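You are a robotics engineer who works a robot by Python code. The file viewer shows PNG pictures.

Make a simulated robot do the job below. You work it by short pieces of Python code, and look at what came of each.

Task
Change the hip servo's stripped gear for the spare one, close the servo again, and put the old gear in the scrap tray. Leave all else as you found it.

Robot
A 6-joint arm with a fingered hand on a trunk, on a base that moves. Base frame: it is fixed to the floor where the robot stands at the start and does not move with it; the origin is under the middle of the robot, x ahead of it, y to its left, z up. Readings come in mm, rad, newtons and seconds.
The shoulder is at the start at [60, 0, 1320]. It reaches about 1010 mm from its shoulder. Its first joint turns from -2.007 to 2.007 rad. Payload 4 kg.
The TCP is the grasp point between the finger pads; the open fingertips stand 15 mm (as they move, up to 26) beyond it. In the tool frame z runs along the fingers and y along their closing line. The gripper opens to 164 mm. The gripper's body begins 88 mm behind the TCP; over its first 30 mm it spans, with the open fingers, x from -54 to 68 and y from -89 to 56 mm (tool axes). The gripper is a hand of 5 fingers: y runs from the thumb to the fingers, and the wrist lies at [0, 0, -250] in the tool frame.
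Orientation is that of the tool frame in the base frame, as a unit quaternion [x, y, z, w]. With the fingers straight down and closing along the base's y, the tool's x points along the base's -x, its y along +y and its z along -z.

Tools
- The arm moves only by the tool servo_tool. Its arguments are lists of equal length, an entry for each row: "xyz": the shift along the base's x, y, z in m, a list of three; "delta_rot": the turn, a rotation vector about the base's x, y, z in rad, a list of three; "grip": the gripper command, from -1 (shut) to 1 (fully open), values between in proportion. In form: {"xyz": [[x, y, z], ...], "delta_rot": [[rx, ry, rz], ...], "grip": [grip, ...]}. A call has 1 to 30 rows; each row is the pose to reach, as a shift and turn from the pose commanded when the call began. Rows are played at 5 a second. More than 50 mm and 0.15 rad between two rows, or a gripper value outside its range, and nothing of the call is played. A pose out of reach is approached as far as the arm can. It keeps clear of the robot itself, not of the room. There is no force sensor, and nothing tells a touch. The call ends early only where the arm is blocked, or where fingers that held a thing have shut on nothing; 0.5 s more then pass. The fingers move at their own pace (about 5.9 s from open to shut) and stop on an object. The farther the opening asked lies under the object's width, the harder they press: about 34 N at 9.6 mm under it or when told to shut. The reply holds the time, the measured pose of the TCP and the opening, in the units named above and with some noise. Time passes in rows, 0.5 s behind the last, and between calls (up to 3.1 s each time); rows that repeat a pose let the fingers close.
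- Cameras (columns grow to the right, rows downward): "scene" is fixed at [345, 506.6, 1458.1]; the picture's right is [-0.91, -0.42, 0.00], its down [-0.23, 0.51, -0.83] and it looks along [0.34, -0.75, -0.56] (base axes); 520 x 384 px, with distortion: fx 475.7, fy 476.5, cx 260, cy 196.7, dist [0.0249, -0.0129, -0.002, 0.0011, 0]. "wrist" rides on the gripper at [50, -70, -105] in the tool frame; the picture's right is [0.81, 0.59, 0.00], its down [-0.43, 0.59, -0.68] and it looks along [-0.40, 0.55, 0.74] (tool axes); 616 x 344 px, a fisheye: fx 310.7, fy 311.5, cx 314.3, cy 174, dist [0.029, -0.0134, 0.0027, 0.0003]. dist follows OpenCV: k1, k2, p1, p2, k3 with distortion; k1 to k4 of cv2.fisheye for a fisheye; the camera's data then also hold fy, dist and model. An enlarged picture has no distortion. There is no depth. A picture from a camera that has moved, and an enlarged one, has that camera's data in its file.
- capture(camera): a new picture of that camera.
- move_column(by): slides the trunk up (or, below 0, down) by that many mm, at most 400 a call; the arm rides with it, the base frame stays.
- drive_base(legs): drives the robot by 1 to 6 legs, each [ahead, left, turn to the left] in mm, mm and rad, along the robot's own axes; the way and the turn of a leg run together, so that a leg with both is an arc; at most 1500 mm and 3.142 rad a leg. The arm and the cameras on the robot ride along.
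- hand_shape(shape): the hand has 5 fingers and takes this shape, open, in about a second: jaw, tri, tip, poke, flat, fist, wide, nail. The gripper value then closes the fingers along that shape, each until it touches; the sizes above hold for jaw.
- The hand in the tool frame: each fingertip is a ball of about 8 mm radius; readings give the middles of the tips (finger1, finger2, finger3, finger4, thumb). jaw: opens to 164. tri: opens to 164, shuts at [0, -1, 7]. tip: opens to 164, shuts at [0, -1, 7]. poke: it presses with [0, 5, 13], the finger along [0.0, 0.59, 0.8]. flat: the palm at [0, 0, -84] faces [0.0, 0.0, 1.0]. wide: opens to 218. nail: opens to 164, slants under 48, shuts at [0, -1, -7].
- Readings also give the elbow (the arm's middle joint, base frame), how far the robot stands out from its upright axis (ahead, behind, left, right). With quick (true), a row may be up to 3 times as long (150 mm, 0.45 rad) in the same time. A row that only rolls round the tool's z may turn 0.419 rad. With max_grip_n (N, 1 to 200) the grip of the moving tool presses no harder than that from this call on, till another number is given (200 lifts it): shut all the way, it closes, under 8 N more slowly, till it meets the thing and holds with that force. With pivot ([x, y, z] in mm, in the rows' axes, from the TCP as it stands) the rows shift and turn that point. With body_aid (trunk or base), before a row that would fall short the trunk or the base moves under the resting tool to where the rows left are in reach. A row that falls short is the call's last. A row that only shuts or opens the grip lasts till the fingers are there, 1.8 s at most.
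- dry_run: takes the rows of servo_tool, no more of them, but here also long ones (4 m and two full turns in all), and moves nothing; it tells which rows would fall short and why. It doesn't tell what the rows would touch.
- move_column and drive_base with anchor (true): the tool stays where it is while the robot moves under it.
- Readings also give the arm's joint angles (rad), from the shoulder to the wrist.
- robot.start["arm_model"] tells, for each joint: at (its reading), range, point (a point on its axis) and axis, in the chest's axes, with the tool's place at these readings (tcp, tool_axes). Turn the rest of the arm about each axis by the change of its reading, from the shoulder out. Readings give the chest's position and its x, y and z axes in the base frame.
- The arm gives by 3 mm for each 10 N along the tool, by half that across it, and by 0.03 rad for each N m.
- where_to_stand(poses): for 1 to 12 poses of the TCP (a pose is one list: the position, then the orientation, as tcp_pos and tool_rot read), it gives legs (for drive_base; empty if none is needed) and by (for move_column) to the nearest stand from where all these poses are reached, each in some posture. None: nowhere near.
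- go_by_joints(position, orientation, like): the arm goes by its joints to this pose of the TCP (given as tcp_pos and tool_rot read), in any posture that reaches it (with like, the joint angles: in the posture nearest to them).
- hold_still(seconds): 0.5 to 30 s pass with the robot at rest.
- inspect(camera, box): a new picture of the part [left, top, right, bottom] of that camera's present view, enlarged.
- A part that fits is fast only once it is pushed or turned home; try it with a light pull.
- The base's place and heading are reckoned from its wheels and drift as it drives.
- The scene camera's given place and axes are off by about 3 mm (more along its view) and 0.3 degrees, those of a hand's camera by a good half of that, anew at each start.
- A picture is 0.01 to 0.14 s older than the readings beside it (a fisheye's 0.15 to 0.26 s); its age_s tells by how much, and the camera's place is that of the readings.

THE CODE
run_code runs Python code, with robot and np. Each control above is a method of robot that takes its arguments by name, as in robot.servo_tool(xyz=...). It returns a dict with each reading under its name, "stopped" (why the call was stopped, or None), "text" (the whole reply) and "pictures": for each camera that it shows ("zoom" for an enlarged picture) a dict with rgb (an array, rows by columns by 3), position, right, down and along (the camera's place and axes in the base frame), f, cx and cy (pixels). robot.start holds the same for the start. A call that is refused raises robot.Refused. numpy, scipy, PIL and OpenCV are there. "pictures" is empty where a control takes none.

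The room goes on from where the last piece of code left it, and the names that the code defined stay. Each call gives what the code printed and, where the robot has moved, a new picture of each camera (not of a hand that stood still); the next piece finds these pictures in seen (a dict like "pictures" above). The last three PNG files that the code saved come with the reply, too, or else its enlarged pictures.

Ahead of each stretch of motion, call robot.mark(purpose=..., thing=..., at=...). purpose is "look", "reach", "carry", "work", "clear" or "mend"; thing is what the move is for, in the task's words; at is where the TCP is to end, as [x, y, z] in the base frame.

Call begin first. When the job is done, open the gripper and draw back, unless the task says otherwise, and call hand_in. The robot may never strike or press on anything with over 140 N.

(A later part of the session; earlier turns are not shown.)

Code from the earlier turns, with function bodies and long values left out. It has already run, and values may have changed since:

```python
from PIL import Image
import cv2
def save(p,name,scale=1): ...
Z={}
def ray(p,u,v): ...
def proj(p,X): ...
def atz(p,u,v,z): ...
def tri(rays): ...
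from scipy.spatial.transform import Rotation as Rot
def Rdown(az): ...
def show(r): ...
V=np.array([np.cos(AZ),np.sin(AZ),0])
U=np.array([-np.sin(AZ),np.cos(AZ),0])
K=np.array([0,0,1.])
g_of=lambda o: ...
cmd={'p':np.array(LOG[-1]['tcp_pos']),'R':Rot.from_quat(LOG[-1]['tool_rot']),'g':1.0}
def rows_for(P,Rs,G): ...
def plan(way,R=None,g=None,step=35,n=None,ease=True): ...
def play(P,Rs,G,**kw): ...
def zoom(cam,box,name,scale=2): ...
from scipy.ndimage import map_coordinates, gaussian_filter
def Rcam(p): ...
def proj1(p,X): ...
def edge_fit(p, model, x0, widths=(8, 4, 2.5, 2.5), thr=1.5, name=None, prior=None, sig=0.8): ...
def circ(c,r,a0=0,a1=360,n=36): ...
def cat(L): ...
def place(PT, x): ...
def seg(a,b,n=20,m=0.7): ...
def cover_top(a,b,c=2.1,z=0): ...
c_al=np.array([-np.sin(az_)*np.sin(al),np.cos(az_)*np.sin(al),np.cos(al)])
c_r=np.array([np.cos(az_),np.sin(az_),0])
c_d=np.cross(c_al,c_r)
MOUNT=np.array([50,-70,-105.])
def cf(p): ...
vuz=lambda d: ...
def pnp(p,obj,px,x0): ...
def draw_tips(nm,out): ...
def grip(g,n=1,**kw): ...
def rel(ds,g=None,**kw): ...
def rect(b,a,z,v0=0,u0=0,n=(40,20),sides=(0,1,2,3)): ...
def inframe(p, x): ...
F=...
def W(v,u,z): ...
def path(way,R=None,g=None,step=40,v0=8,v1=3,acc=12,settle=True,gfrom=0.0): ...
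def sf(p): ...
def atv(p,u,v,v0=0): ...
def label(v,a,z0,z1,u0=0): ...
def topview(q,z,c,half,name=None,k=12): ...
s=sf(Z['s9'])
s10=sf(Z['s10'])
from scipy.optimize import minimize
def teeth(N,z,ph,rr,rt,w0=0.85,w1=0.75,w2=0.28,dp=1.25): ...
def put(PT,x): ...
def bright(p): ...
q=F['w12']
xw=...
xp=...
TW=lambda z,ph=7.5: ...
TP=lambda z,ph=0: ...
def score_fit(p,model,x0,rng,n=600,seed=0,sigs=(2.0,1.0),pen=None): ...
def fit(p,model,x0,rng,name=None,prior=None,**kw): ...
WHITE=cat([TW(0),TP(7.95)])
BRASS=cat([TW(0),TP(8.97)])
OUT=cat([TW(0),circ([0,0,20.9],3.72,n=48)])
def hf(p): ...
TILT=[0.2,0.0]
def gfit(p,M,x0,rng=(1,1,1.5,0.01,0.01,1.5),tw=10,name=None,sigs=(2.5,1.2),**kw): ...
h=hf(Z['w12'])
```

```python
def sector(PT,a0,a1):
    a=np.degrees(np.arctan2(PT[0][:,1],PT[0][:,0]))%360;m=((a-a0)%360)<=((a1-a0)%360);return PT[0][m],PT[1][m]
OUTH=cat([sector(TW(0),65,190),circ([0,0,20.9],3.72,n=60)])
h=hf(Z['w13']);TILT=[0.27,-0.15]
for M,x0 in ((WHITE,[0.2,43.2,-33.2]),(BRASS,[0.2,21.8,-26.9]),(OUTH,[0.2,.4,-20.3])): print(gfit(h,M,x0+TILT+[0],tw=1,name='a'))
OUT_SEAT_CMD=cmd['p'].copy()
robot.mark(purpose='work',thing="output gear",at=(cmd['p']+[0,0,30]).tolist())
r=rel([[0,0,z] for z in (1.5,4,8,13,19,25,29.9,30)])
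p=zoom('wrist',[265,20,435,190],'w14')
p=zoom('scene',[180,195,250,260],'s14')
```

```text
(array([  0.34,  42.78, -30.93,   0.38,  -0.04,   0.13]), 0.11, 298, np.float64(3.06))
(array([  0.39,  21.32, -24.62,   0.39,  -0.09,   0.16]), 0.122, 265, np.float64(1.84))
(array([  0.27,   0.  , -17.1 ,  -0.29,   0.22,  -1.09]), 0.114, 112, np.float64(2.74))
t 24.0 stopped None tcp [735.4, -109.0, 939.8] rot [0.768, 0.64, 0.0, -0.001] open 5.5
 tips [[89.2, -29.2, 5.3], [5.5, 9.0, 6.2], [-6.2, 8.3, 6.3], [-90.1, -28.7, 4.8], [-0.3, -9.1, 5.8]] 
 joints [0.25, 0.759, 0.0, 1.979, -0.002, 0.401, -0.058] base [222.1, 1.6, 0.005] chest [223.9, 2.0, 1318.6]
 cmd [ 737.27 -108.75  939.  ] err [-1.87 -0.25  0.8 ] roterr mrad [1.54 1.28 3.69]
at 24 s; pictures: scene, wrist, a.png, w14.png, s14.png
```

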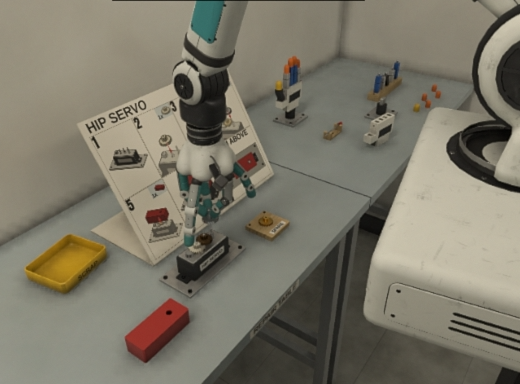

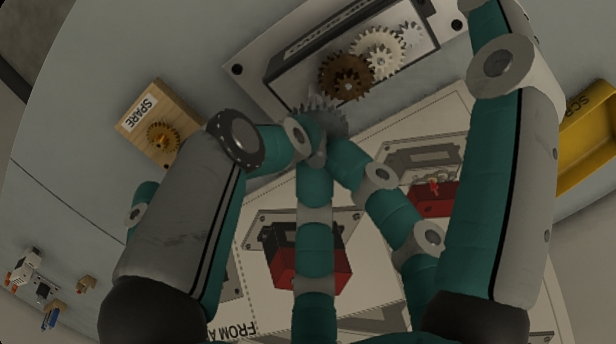

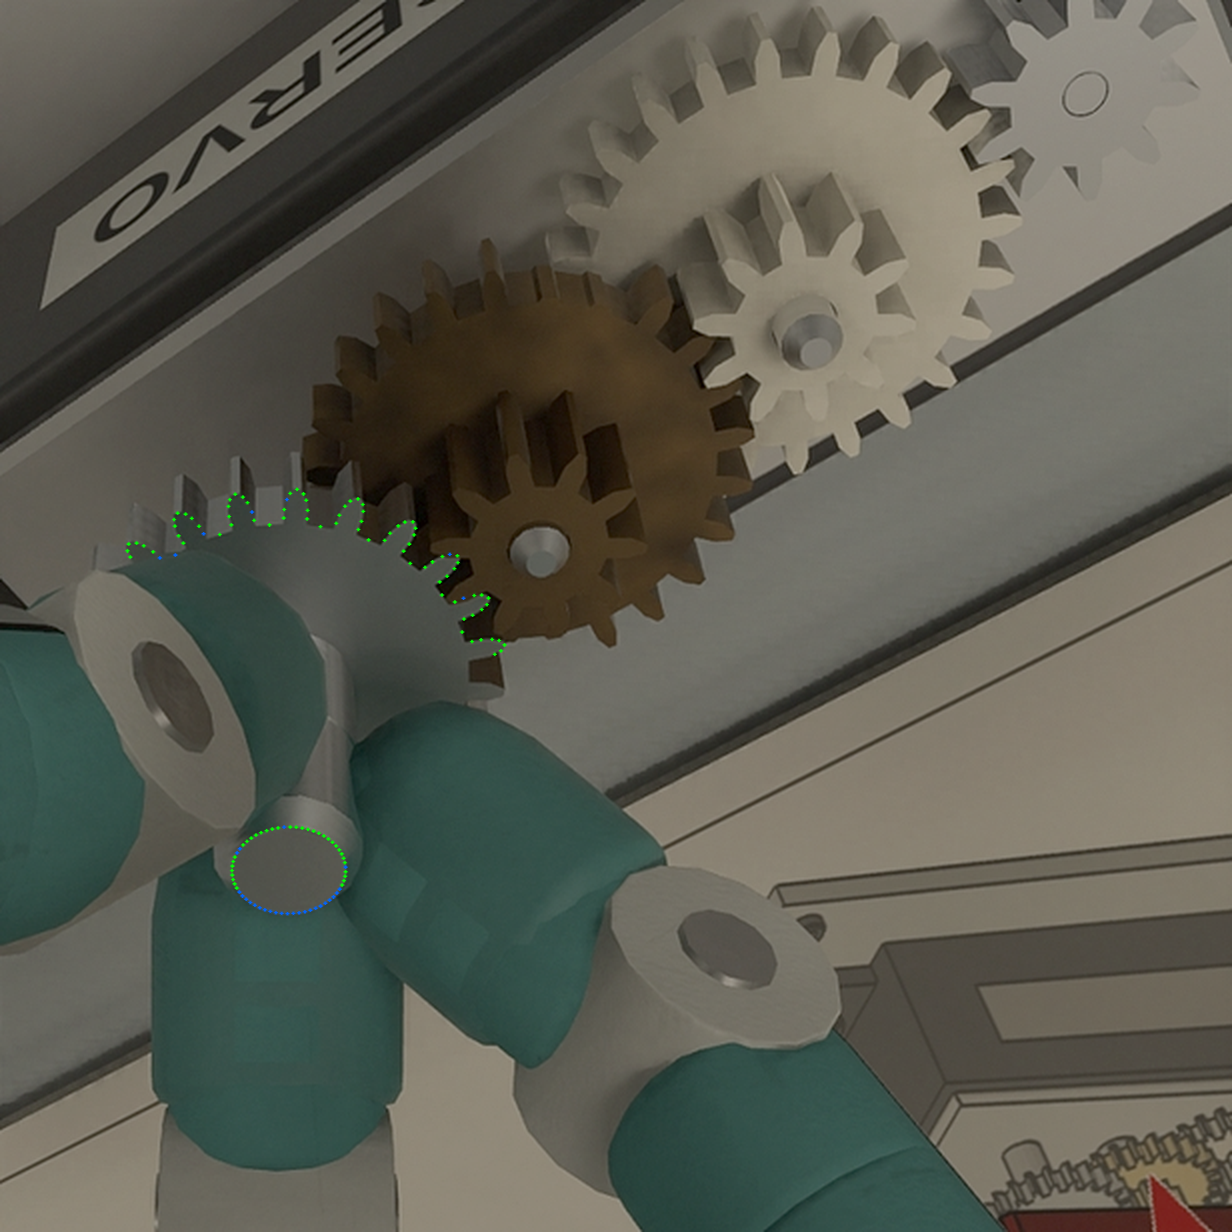

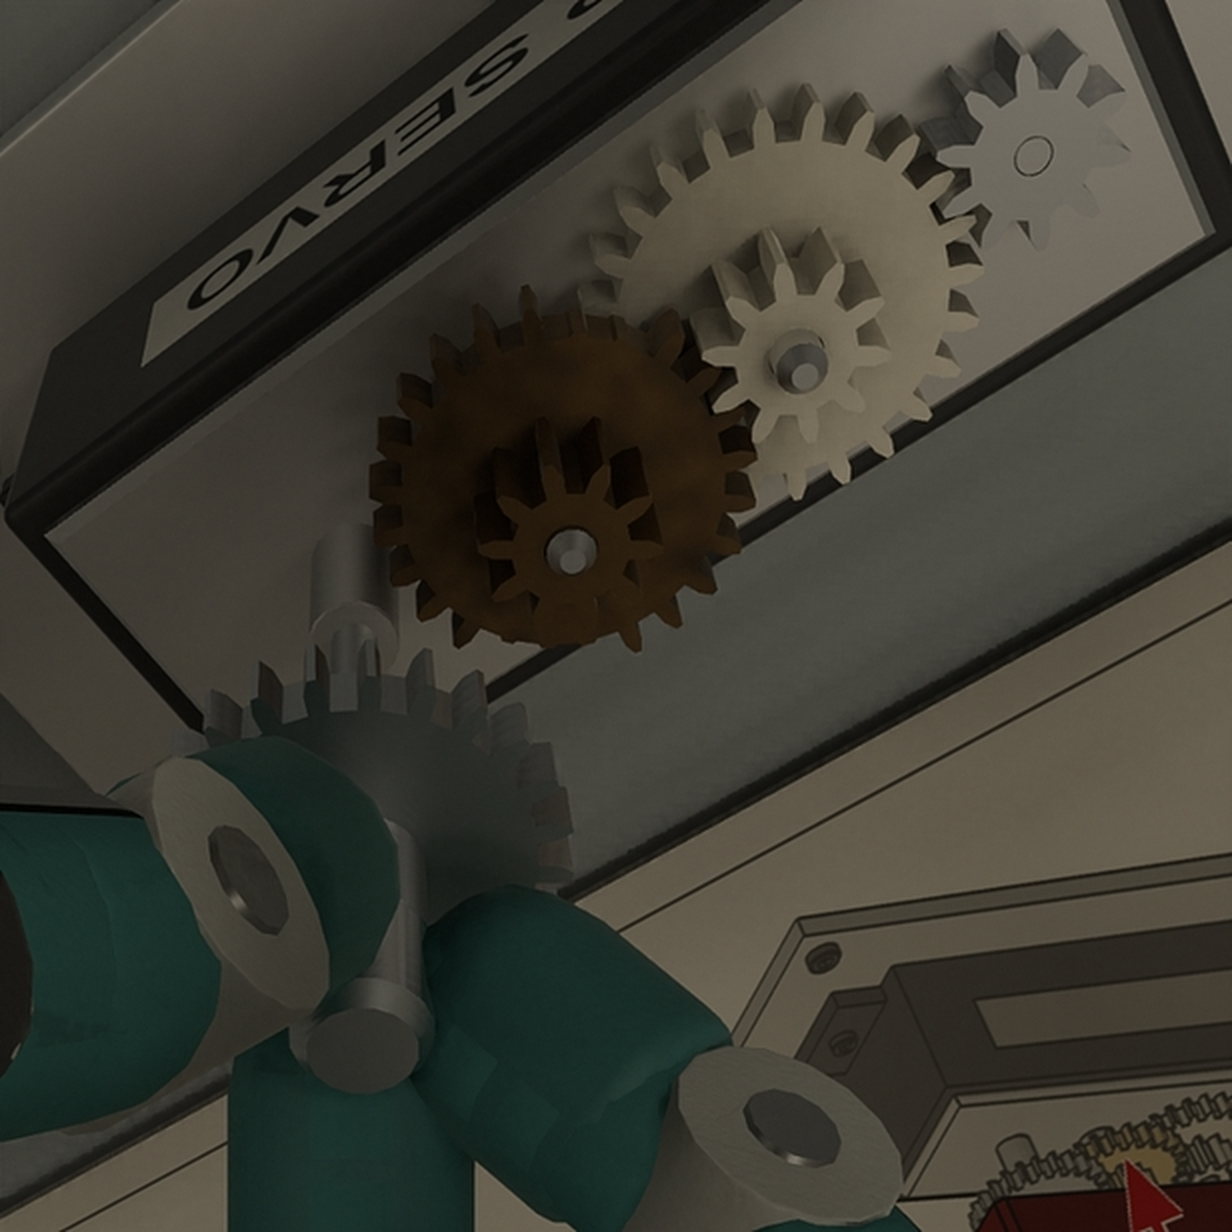

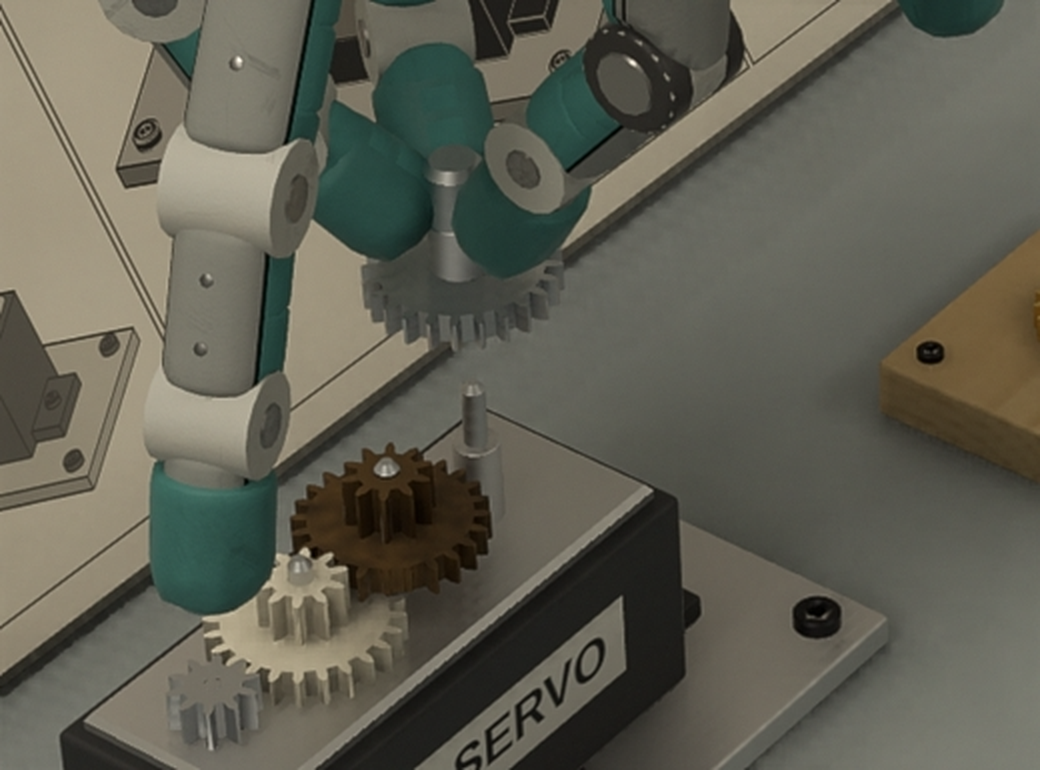

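```python
h=hf(Z['w14'])
for M,x0 in ((WHITE,[0.3,42.8,-60]),(BRASS,[0.3,21.3,-53.7]),(OUTH,[0.2,0,-17.1])): print(gfit(h,M,x0+TILT+[-.5],tw=1))
s=sf(Z['s14']);print('out pin tip',atv(s,473,386),'shoulder',atv(s,476,446))
_path=path
def path(way,settle=True,**kw):
    P,Rs,G=_path(way,settle=False,**kw)
    if settle:
        d=P[-1]-(P[-2] if len(P)>1 else cmd['p']);d/=np.linalg.norm(d)
        P=P[:-1]+[P[-1]-0.4*d,P[-1]-0.05*d,P[-1]];Rs=Rs+[Rs[-1]]*2;G=G+[G[-1]]*2
    return P,Rs,G
OUT_PARK=W(-105,-26,844.5)
robot.mark(purpose='carry',thing="output gear",at=OUT_PARK.tolist())
r=play(*path([W(-105,-26,935),OUT_PARK],v1=2,step=30))
p=zoom('wrist',[265,70,395,200],'w15')
print(gfit(hf(p),OUTH,[0.2,0,-17.1]+TILT+[-1],tw=1))
p=zoom('scene',[215,245,300,310],'s15')
```

```text
(array([  0.17,  42.58, -58.57,   0.32,  -0.04,   0.14]), 0.088, 300, np.float64(2.96))
(array([  0.24,  21.12, -52.31,   0.36,   0.01,   0.12]), 0.134, 306, np.float64(2.1))
(array([  0.12,   0.04, -16.96,  -0.33,   0.5 ,  -1.49]), 0.176, 112, np.float64(1.75))
out pin tip [  0.   -26.6   -3.28] shoulder [ -0.   -26.29 -15.44]
t 26.6 stopped None tcp [629.9, -90.8, 845.9] rot [0.768, 0.64, 0.0, -0.001] open 5.5
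 tips [[89.2, -29.2, 5.3], [5.5, 9.0, 6.2], [-6.2, 8.3, 6.3], [-88.5, -29.7, 4.9], [-0.3, -9.1, 5.8]] 
 joints [0.267, 0.929, 0.0, 2.175, -0.021, 0.038, -0.056] base [222.1, 1.6, 0.005] chest [223.9, 2.0, 1318.6]
 cmd [633.01 -89.64 844.5 ] err [-3.11 -1.16  1.4 ] roterr mrad [1.54 1.28 3.69]
(array([  0.05,   0.07, -17.01,  -0.41,   0.53,  -1.16]), 0.205, 113, np.float64(1.66))
at 27 s; pictures: scene, wrist, w15.png, s15.png
```

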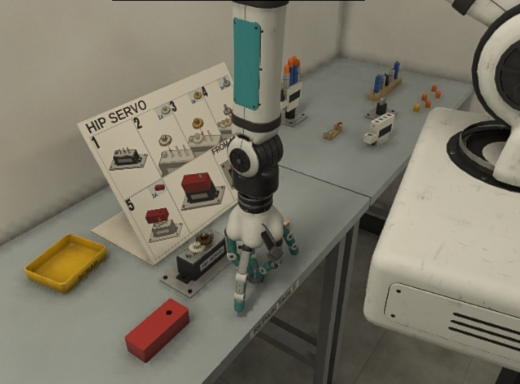

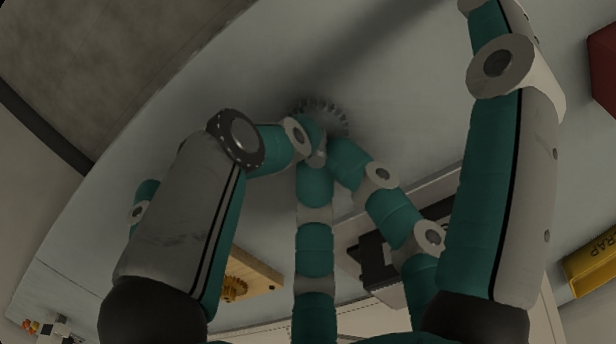

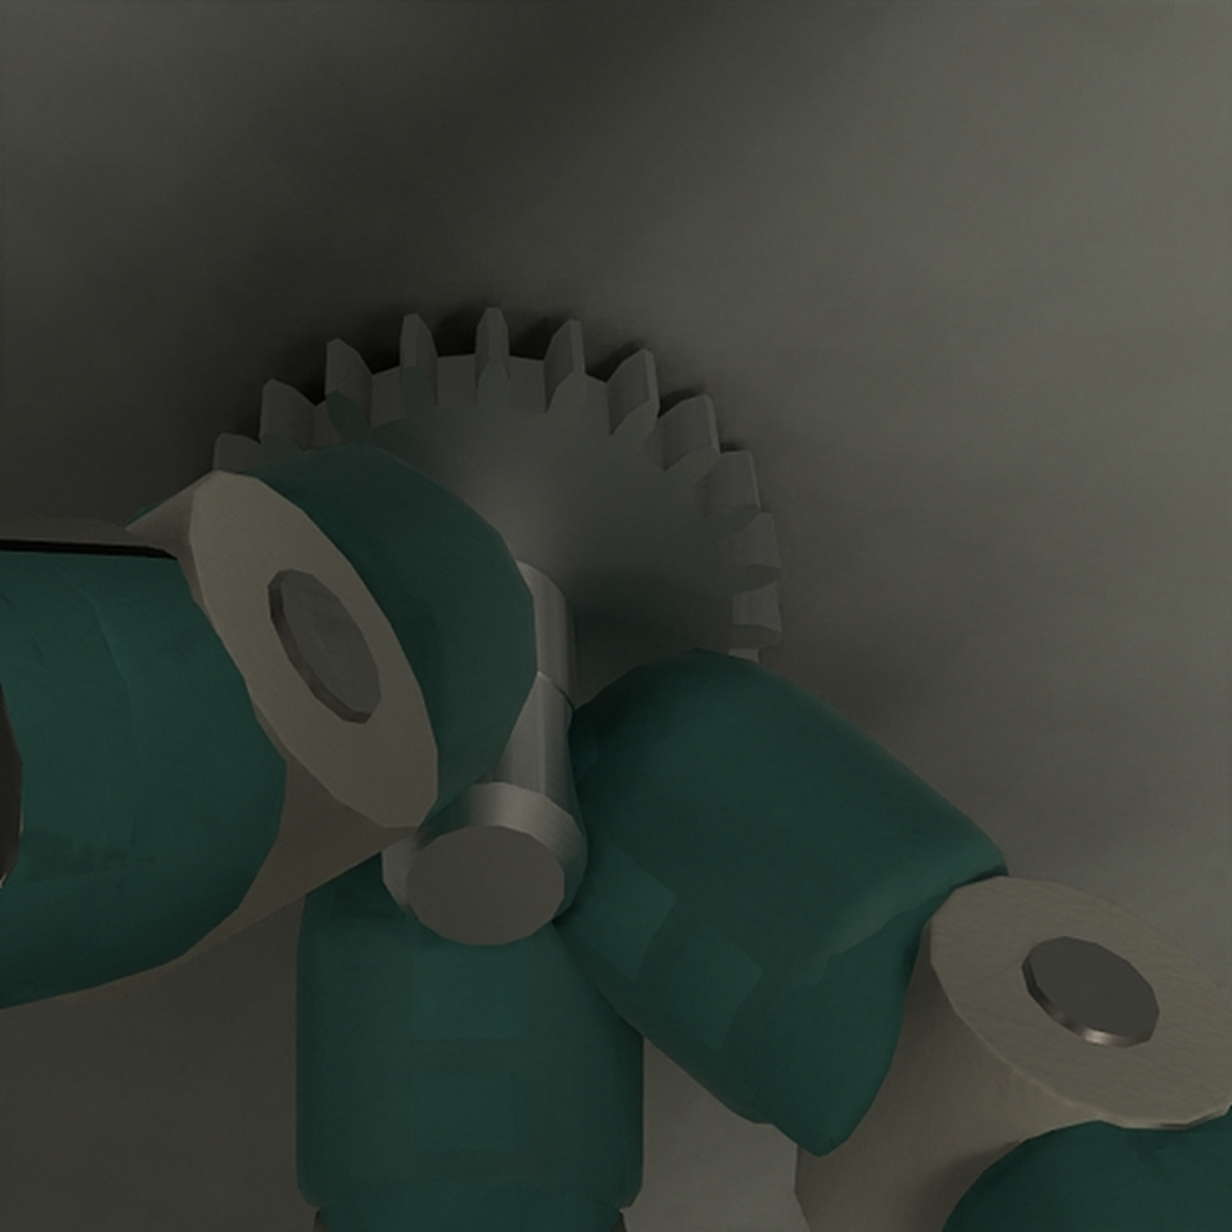

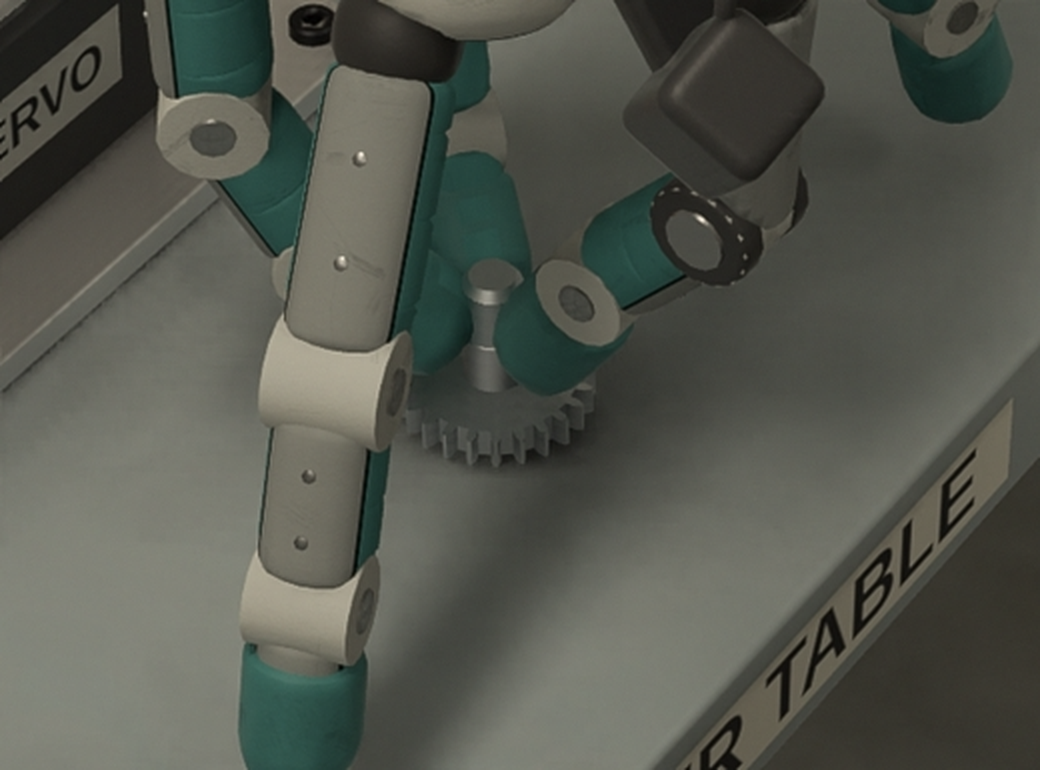

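```python
def balls(q,nm,out,origin,rad=8):
    o=np.array(Image.open(nm+'.png'));o=(255*(o/255.)**0.7).astype('uint8')
    for t in q['read']['fingertips']:
        c=np.array(origin)+np.array([t[1],t[0],-t[2]]);d=c-q['position'];d/=np.linalg.norm(d);e1=np.cross(d,K);e1/=np.linalg.norm(e1);e2=np.cross(d,e1)
        for a in np.linspace(0,6.28,60):
            b=proj(q,c+rad*(np.cos(a)*e1+np.sin(a)*e2))
            if abs(b).max()<5000: cv2.circle(o,(int(b[0]),int(b[1])),1,(255,255,0),-1)
    Image.fromarray(o).save(out)
balls(sf(Z['s13']),'s13','a.png',np.array([0,-5,-15.3])-[0.39,21.32,-24.62])
balls(hf(Z['w15']),'w15','b.png',[0,0,0])
balls(hf(Z['w10']),'w10','c.png',[0,0,0])
```

```text
at 27 s; pictures: a.png, b.png, c.png
```

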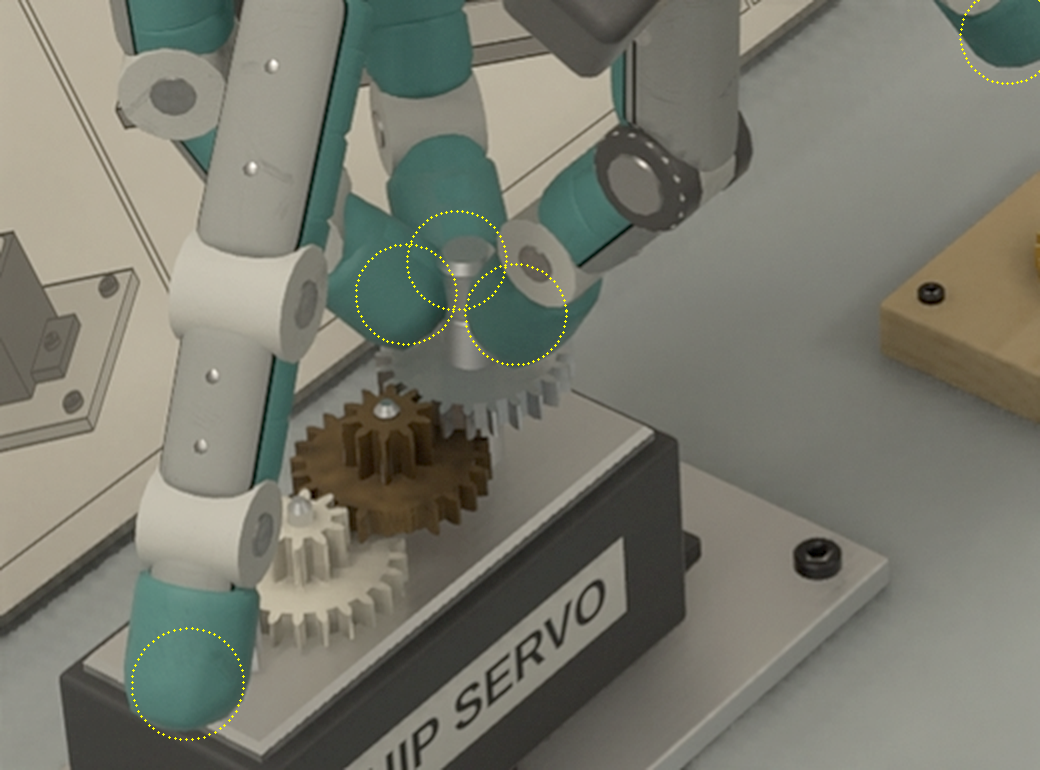

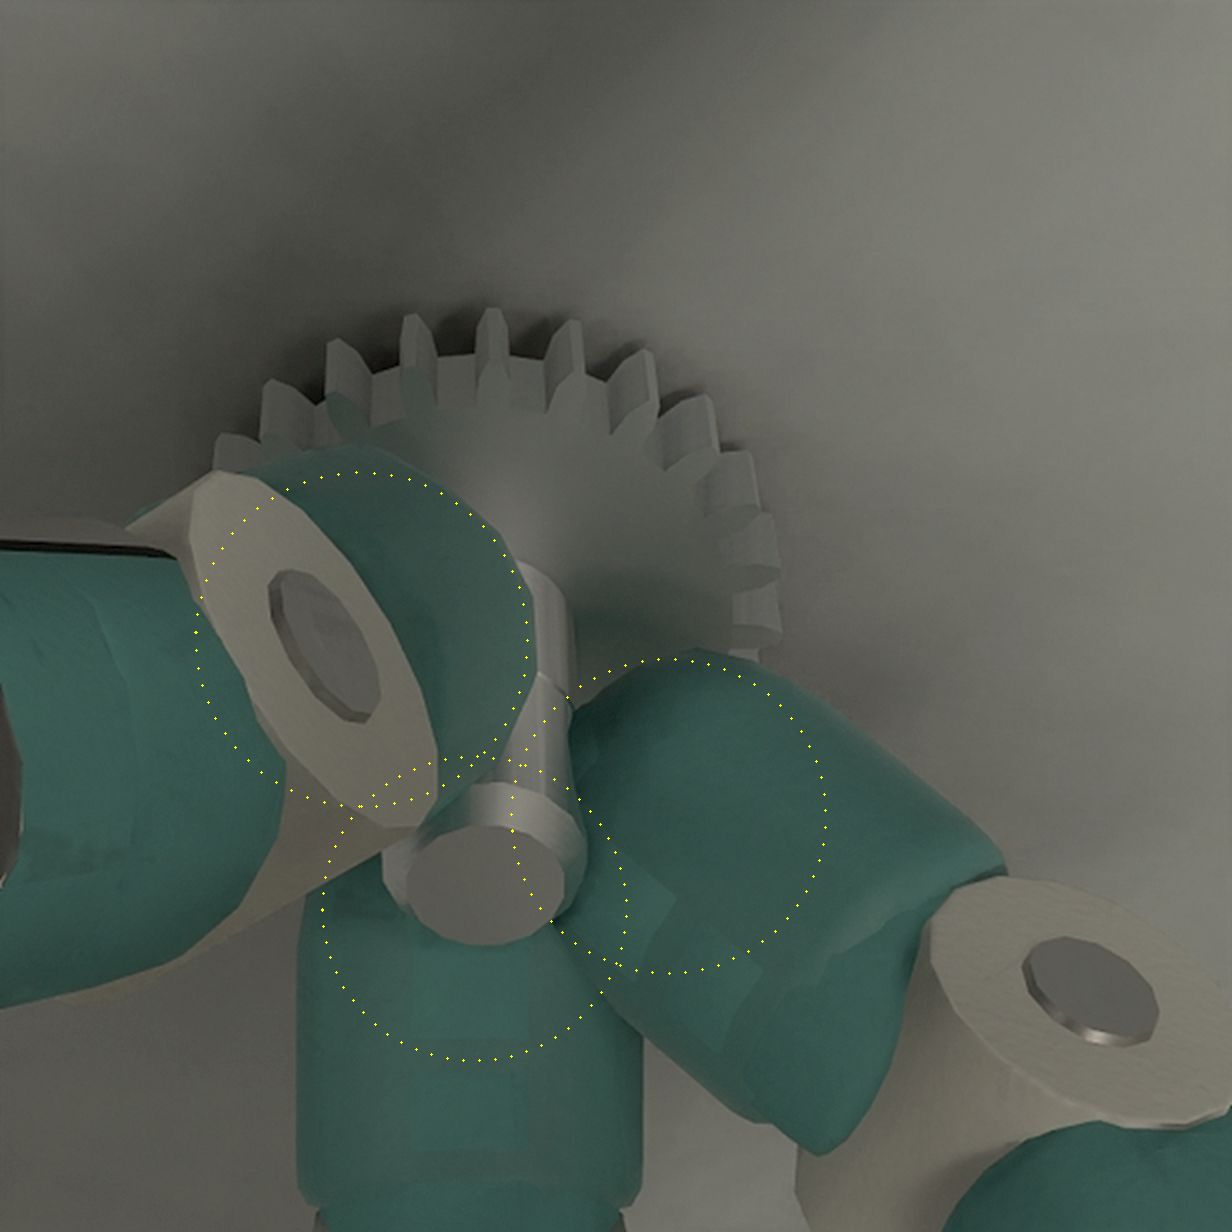

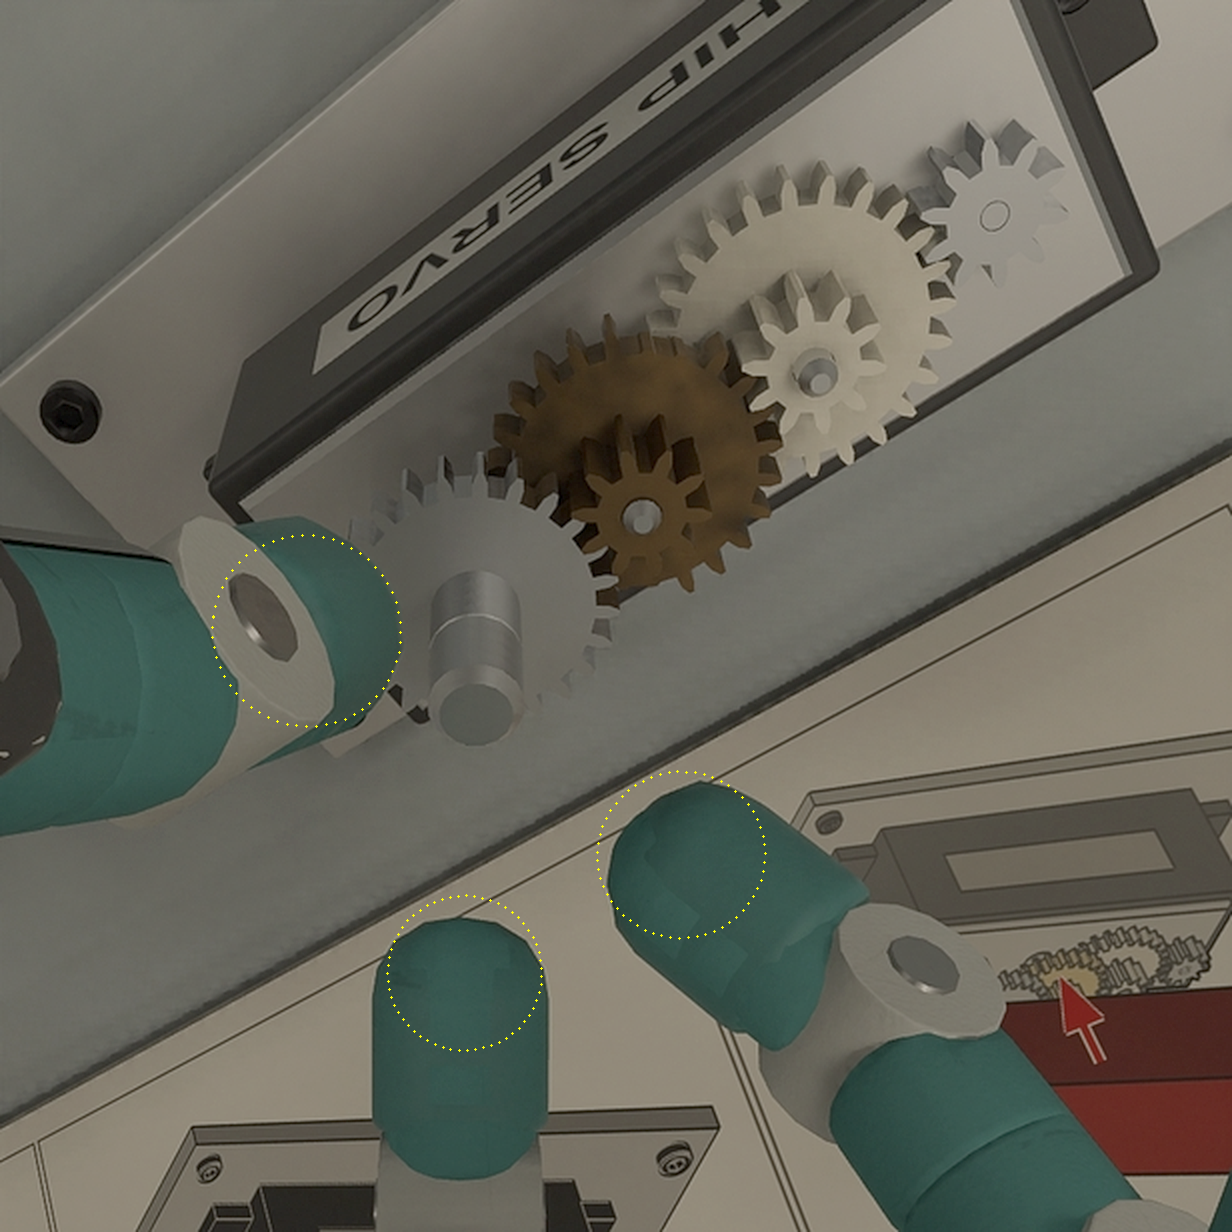

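```python
robot.mark(purpose='clear',thing="output gear",at=(cmd['p']+[0,0,40]).tolist())
r=grip(g_of(21))
p=zoom('wrist',[265,70,395,200],'w16')
OUT_ON_TABLE=gfit(hf(p),OUT,[0.1,0,-17.8]+TILT+[-1],tw=1,name='a');print(OUT_ON_TABLE)
robot.mark(purpose='reach',thing="stripped gear",at=W(1.6,-4.3,897.7).tolist())
r=play(*path([W(-105,-26,945),W(1.6,-4.3,945),W(1.6,-4.3,909)],v1=3,step=35))
p=zoom('wrist',[265,50,415,200],'w17')
h=hf(p)
for M,x0 in ((WHITE,[0,21.4,-31]),(BRASS,[0,0,-24.7])): print(gfit(h,M,x0+TILT+[0],rng=(1.5,1.5,2,.01,.01,1),tw=1))
```

```text
t 28.1 stopped None tcp [629.7, -90.8, 845.4] rot [0.768, 0.64, 0.0, -0.001] open 21.9
 tips [[111.5, -36.0, -9.2], [11.2, 15.3, 5.5], [-11.5, 15.2, 6.6], [-110.2, -36.4, -9.0], [-0.5, -19.1, 6.9]] 
 joints [0.267, 0.93, 0.0, 2.175, -0.021, 0.037, -0.056] base [222.1, 1.6, 0.005] chest [223.8, 2.0, 1318.6]
 cmd [633.01 -89.64 844.5 ] err [-3.31 -1.16  0.9 ] roterr mrad [1.54 1.28 3.69]
(array([  0.54,   0.16, -18.09,   0.32,  -0.1 ,  -0.64]), 0.151, 194, np.float64(1.7))
t 30.9 stopped None tcp [739.1, -88.4, 911.9] rot [0.768, 0.64, 0.0, -0.001] open 21.9
 tips [[111.9, -36.1, -10.3], [11.2, 15.3, 5.5], [-11.5, 15.2, 6.6], [-111.7, -37.1, -11.1], [-0.5, -19.1, 6.9]] 
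 joints [0.204, 0.834, 0.0, 1.951, -0.003, 0.356, -0.01] base [222.1, 1.6, 0.005] chest [224.1, 2.1, 1318.6]
 cmd [741.78 -87.92 909.  ] err [-2.68 -0.48  2.9 ] roterr mrad [1.54 1.28 3.69]
(array([ -0.47,  21.74, -32.27,   0.37,  -0.06,   0.12]), 0.11, 275, np.float64(2.59))
(array([ -0.4 ,   0.26, -26.  ,   0.43,  -0.06,   0.12]), 0.148, 235, np.float64(1.55))
at 31 s; pictures: scene, wrist, w16.png, a.png, w17.png
```

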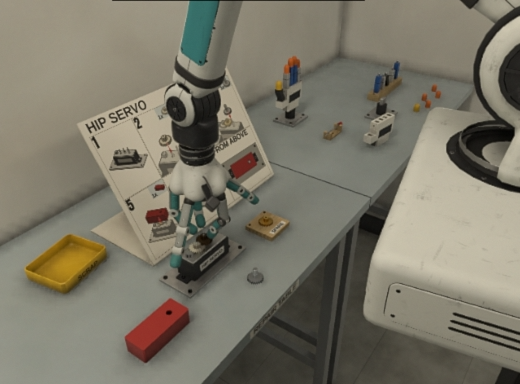

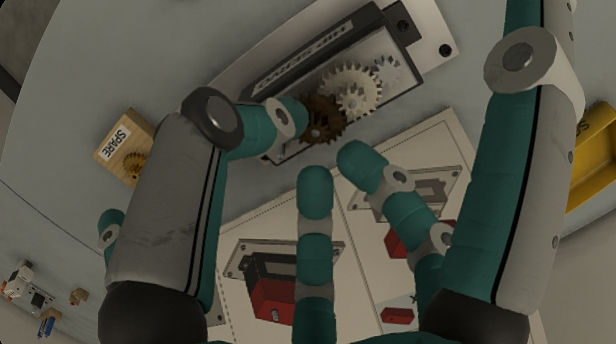

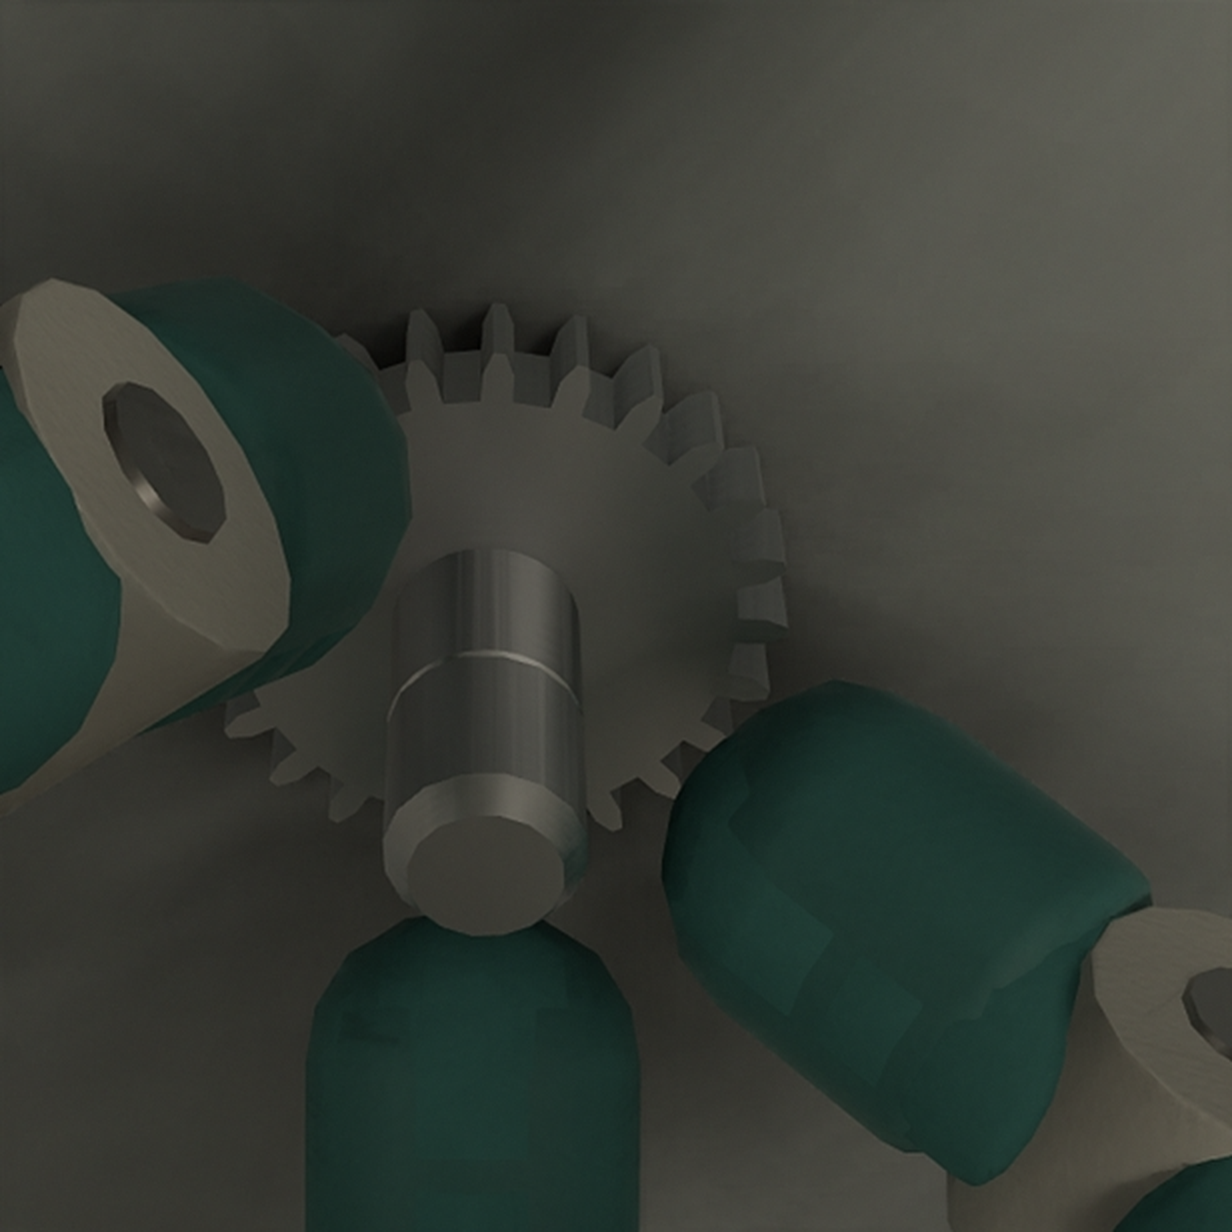

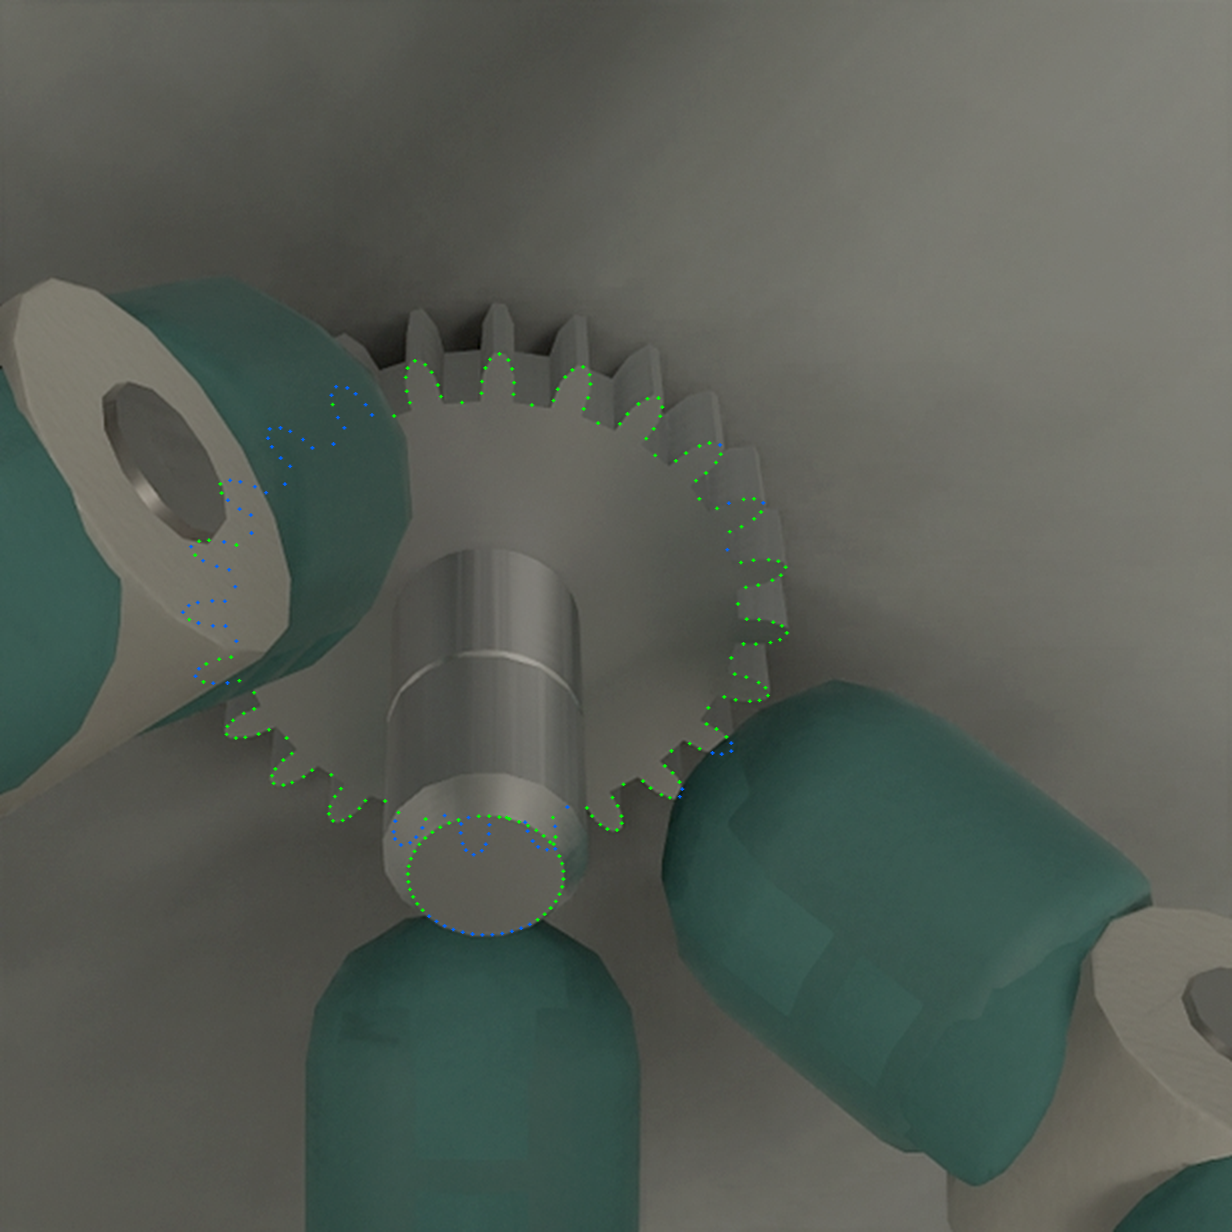

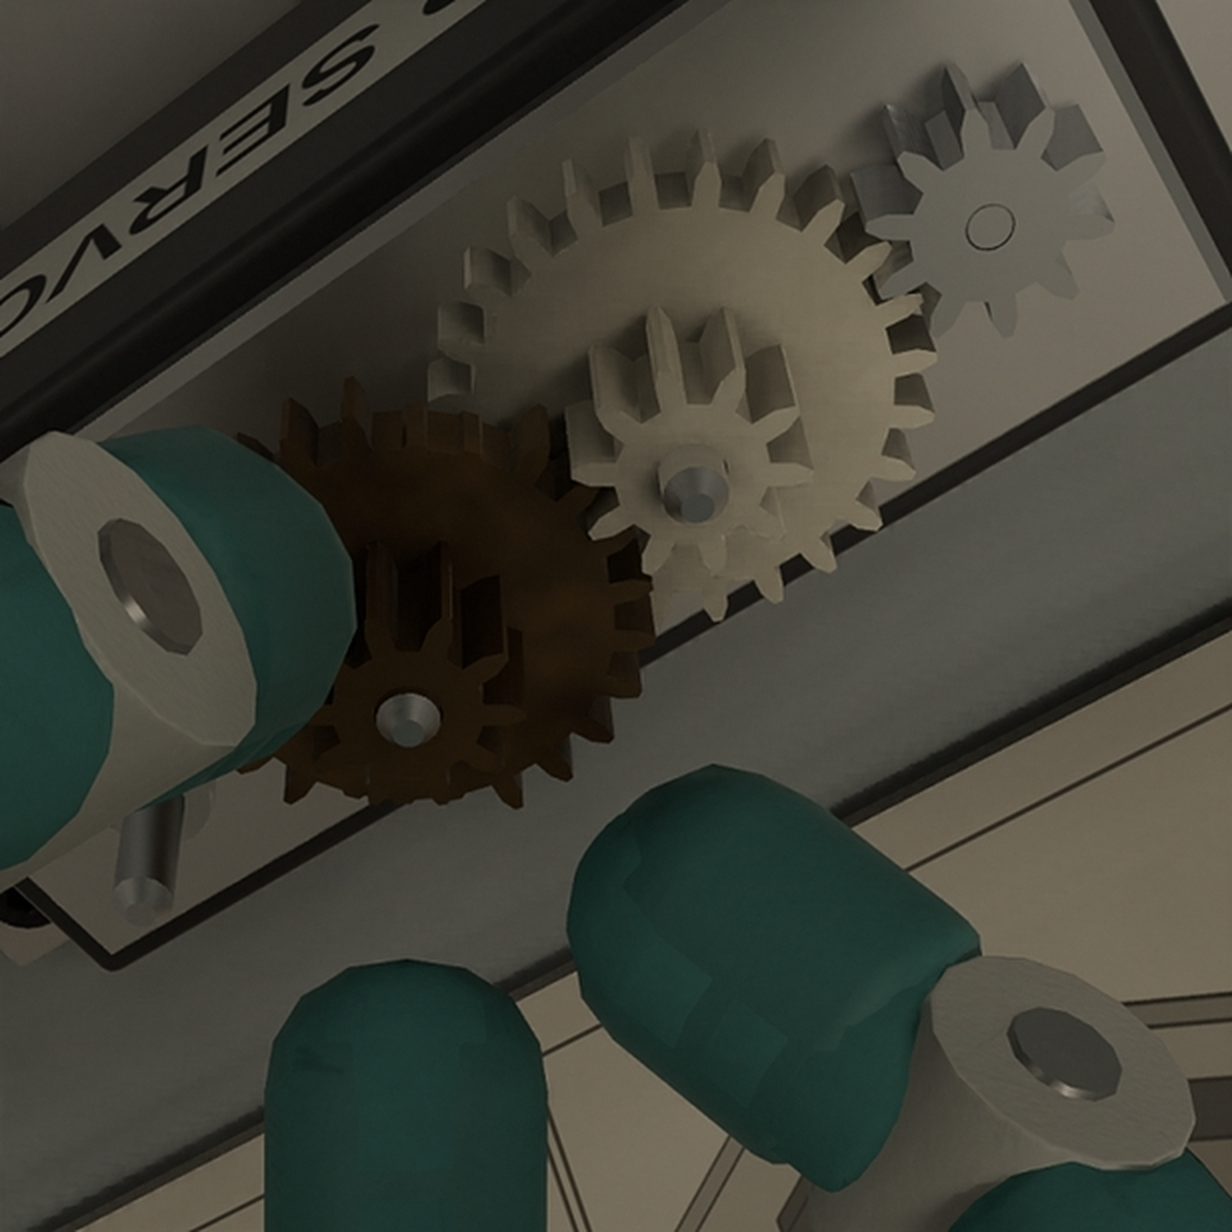

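```python
r=play(*path([cmd['p']-0.5*V+0.25*U-12.3*K],v0=5,v1=2))
p=zoom('wrist',[265,60,415,210],'w18')
h=hf(p);TILT=[0.37,-0.07]
for M,x0 in ((WHITE,[0,21.4,-19.8]),(BRASS,[0,0,-13.5])): print(gfit(h,M,x0+TILT+[0],rng=(1.5,1.5,2,.01,.01,1),tw=1))
p=zoom('scene',[172,205,242,265],'s18')
```

```text
t 32.0 stopped None tcp [739.5, -87.1, 898.0] rot [0.768, 0.64, 0.0, -0.001] open 21.9
 tips [[111.9, -36.1, -10.3], [11.2, 15.3, 5.5], [-11.5, 15.2, 6.6], [-111.7, -37.1, -11.1], [-0.5, -19.1, 6.9]] 
 joints [0.204, 0.867, 0.0, 1.937, -0.002, 0.337, -0.01] base [222.1, 1.6, 0.005] chest [224.1, 2.1, 1318.6]
 cmd [741.34 -87.58 896.7 ] err [-1.84  0.48  1.3 ] roterr mrad [1.54 1.28 3.69]
(array([  0.06,  21.17, -19.34,   0.35,  -0.08,   0.14]), 0.11, 287, np.float64(2.6))
(array([  0.1 ,  -0.3 , -13.02,   0.39,  -0.1 ,   0.13]), 0.155, 236, np.float64(1.9))
at 32 s; pictures: scene, wrist, w18.png, s18.png
```

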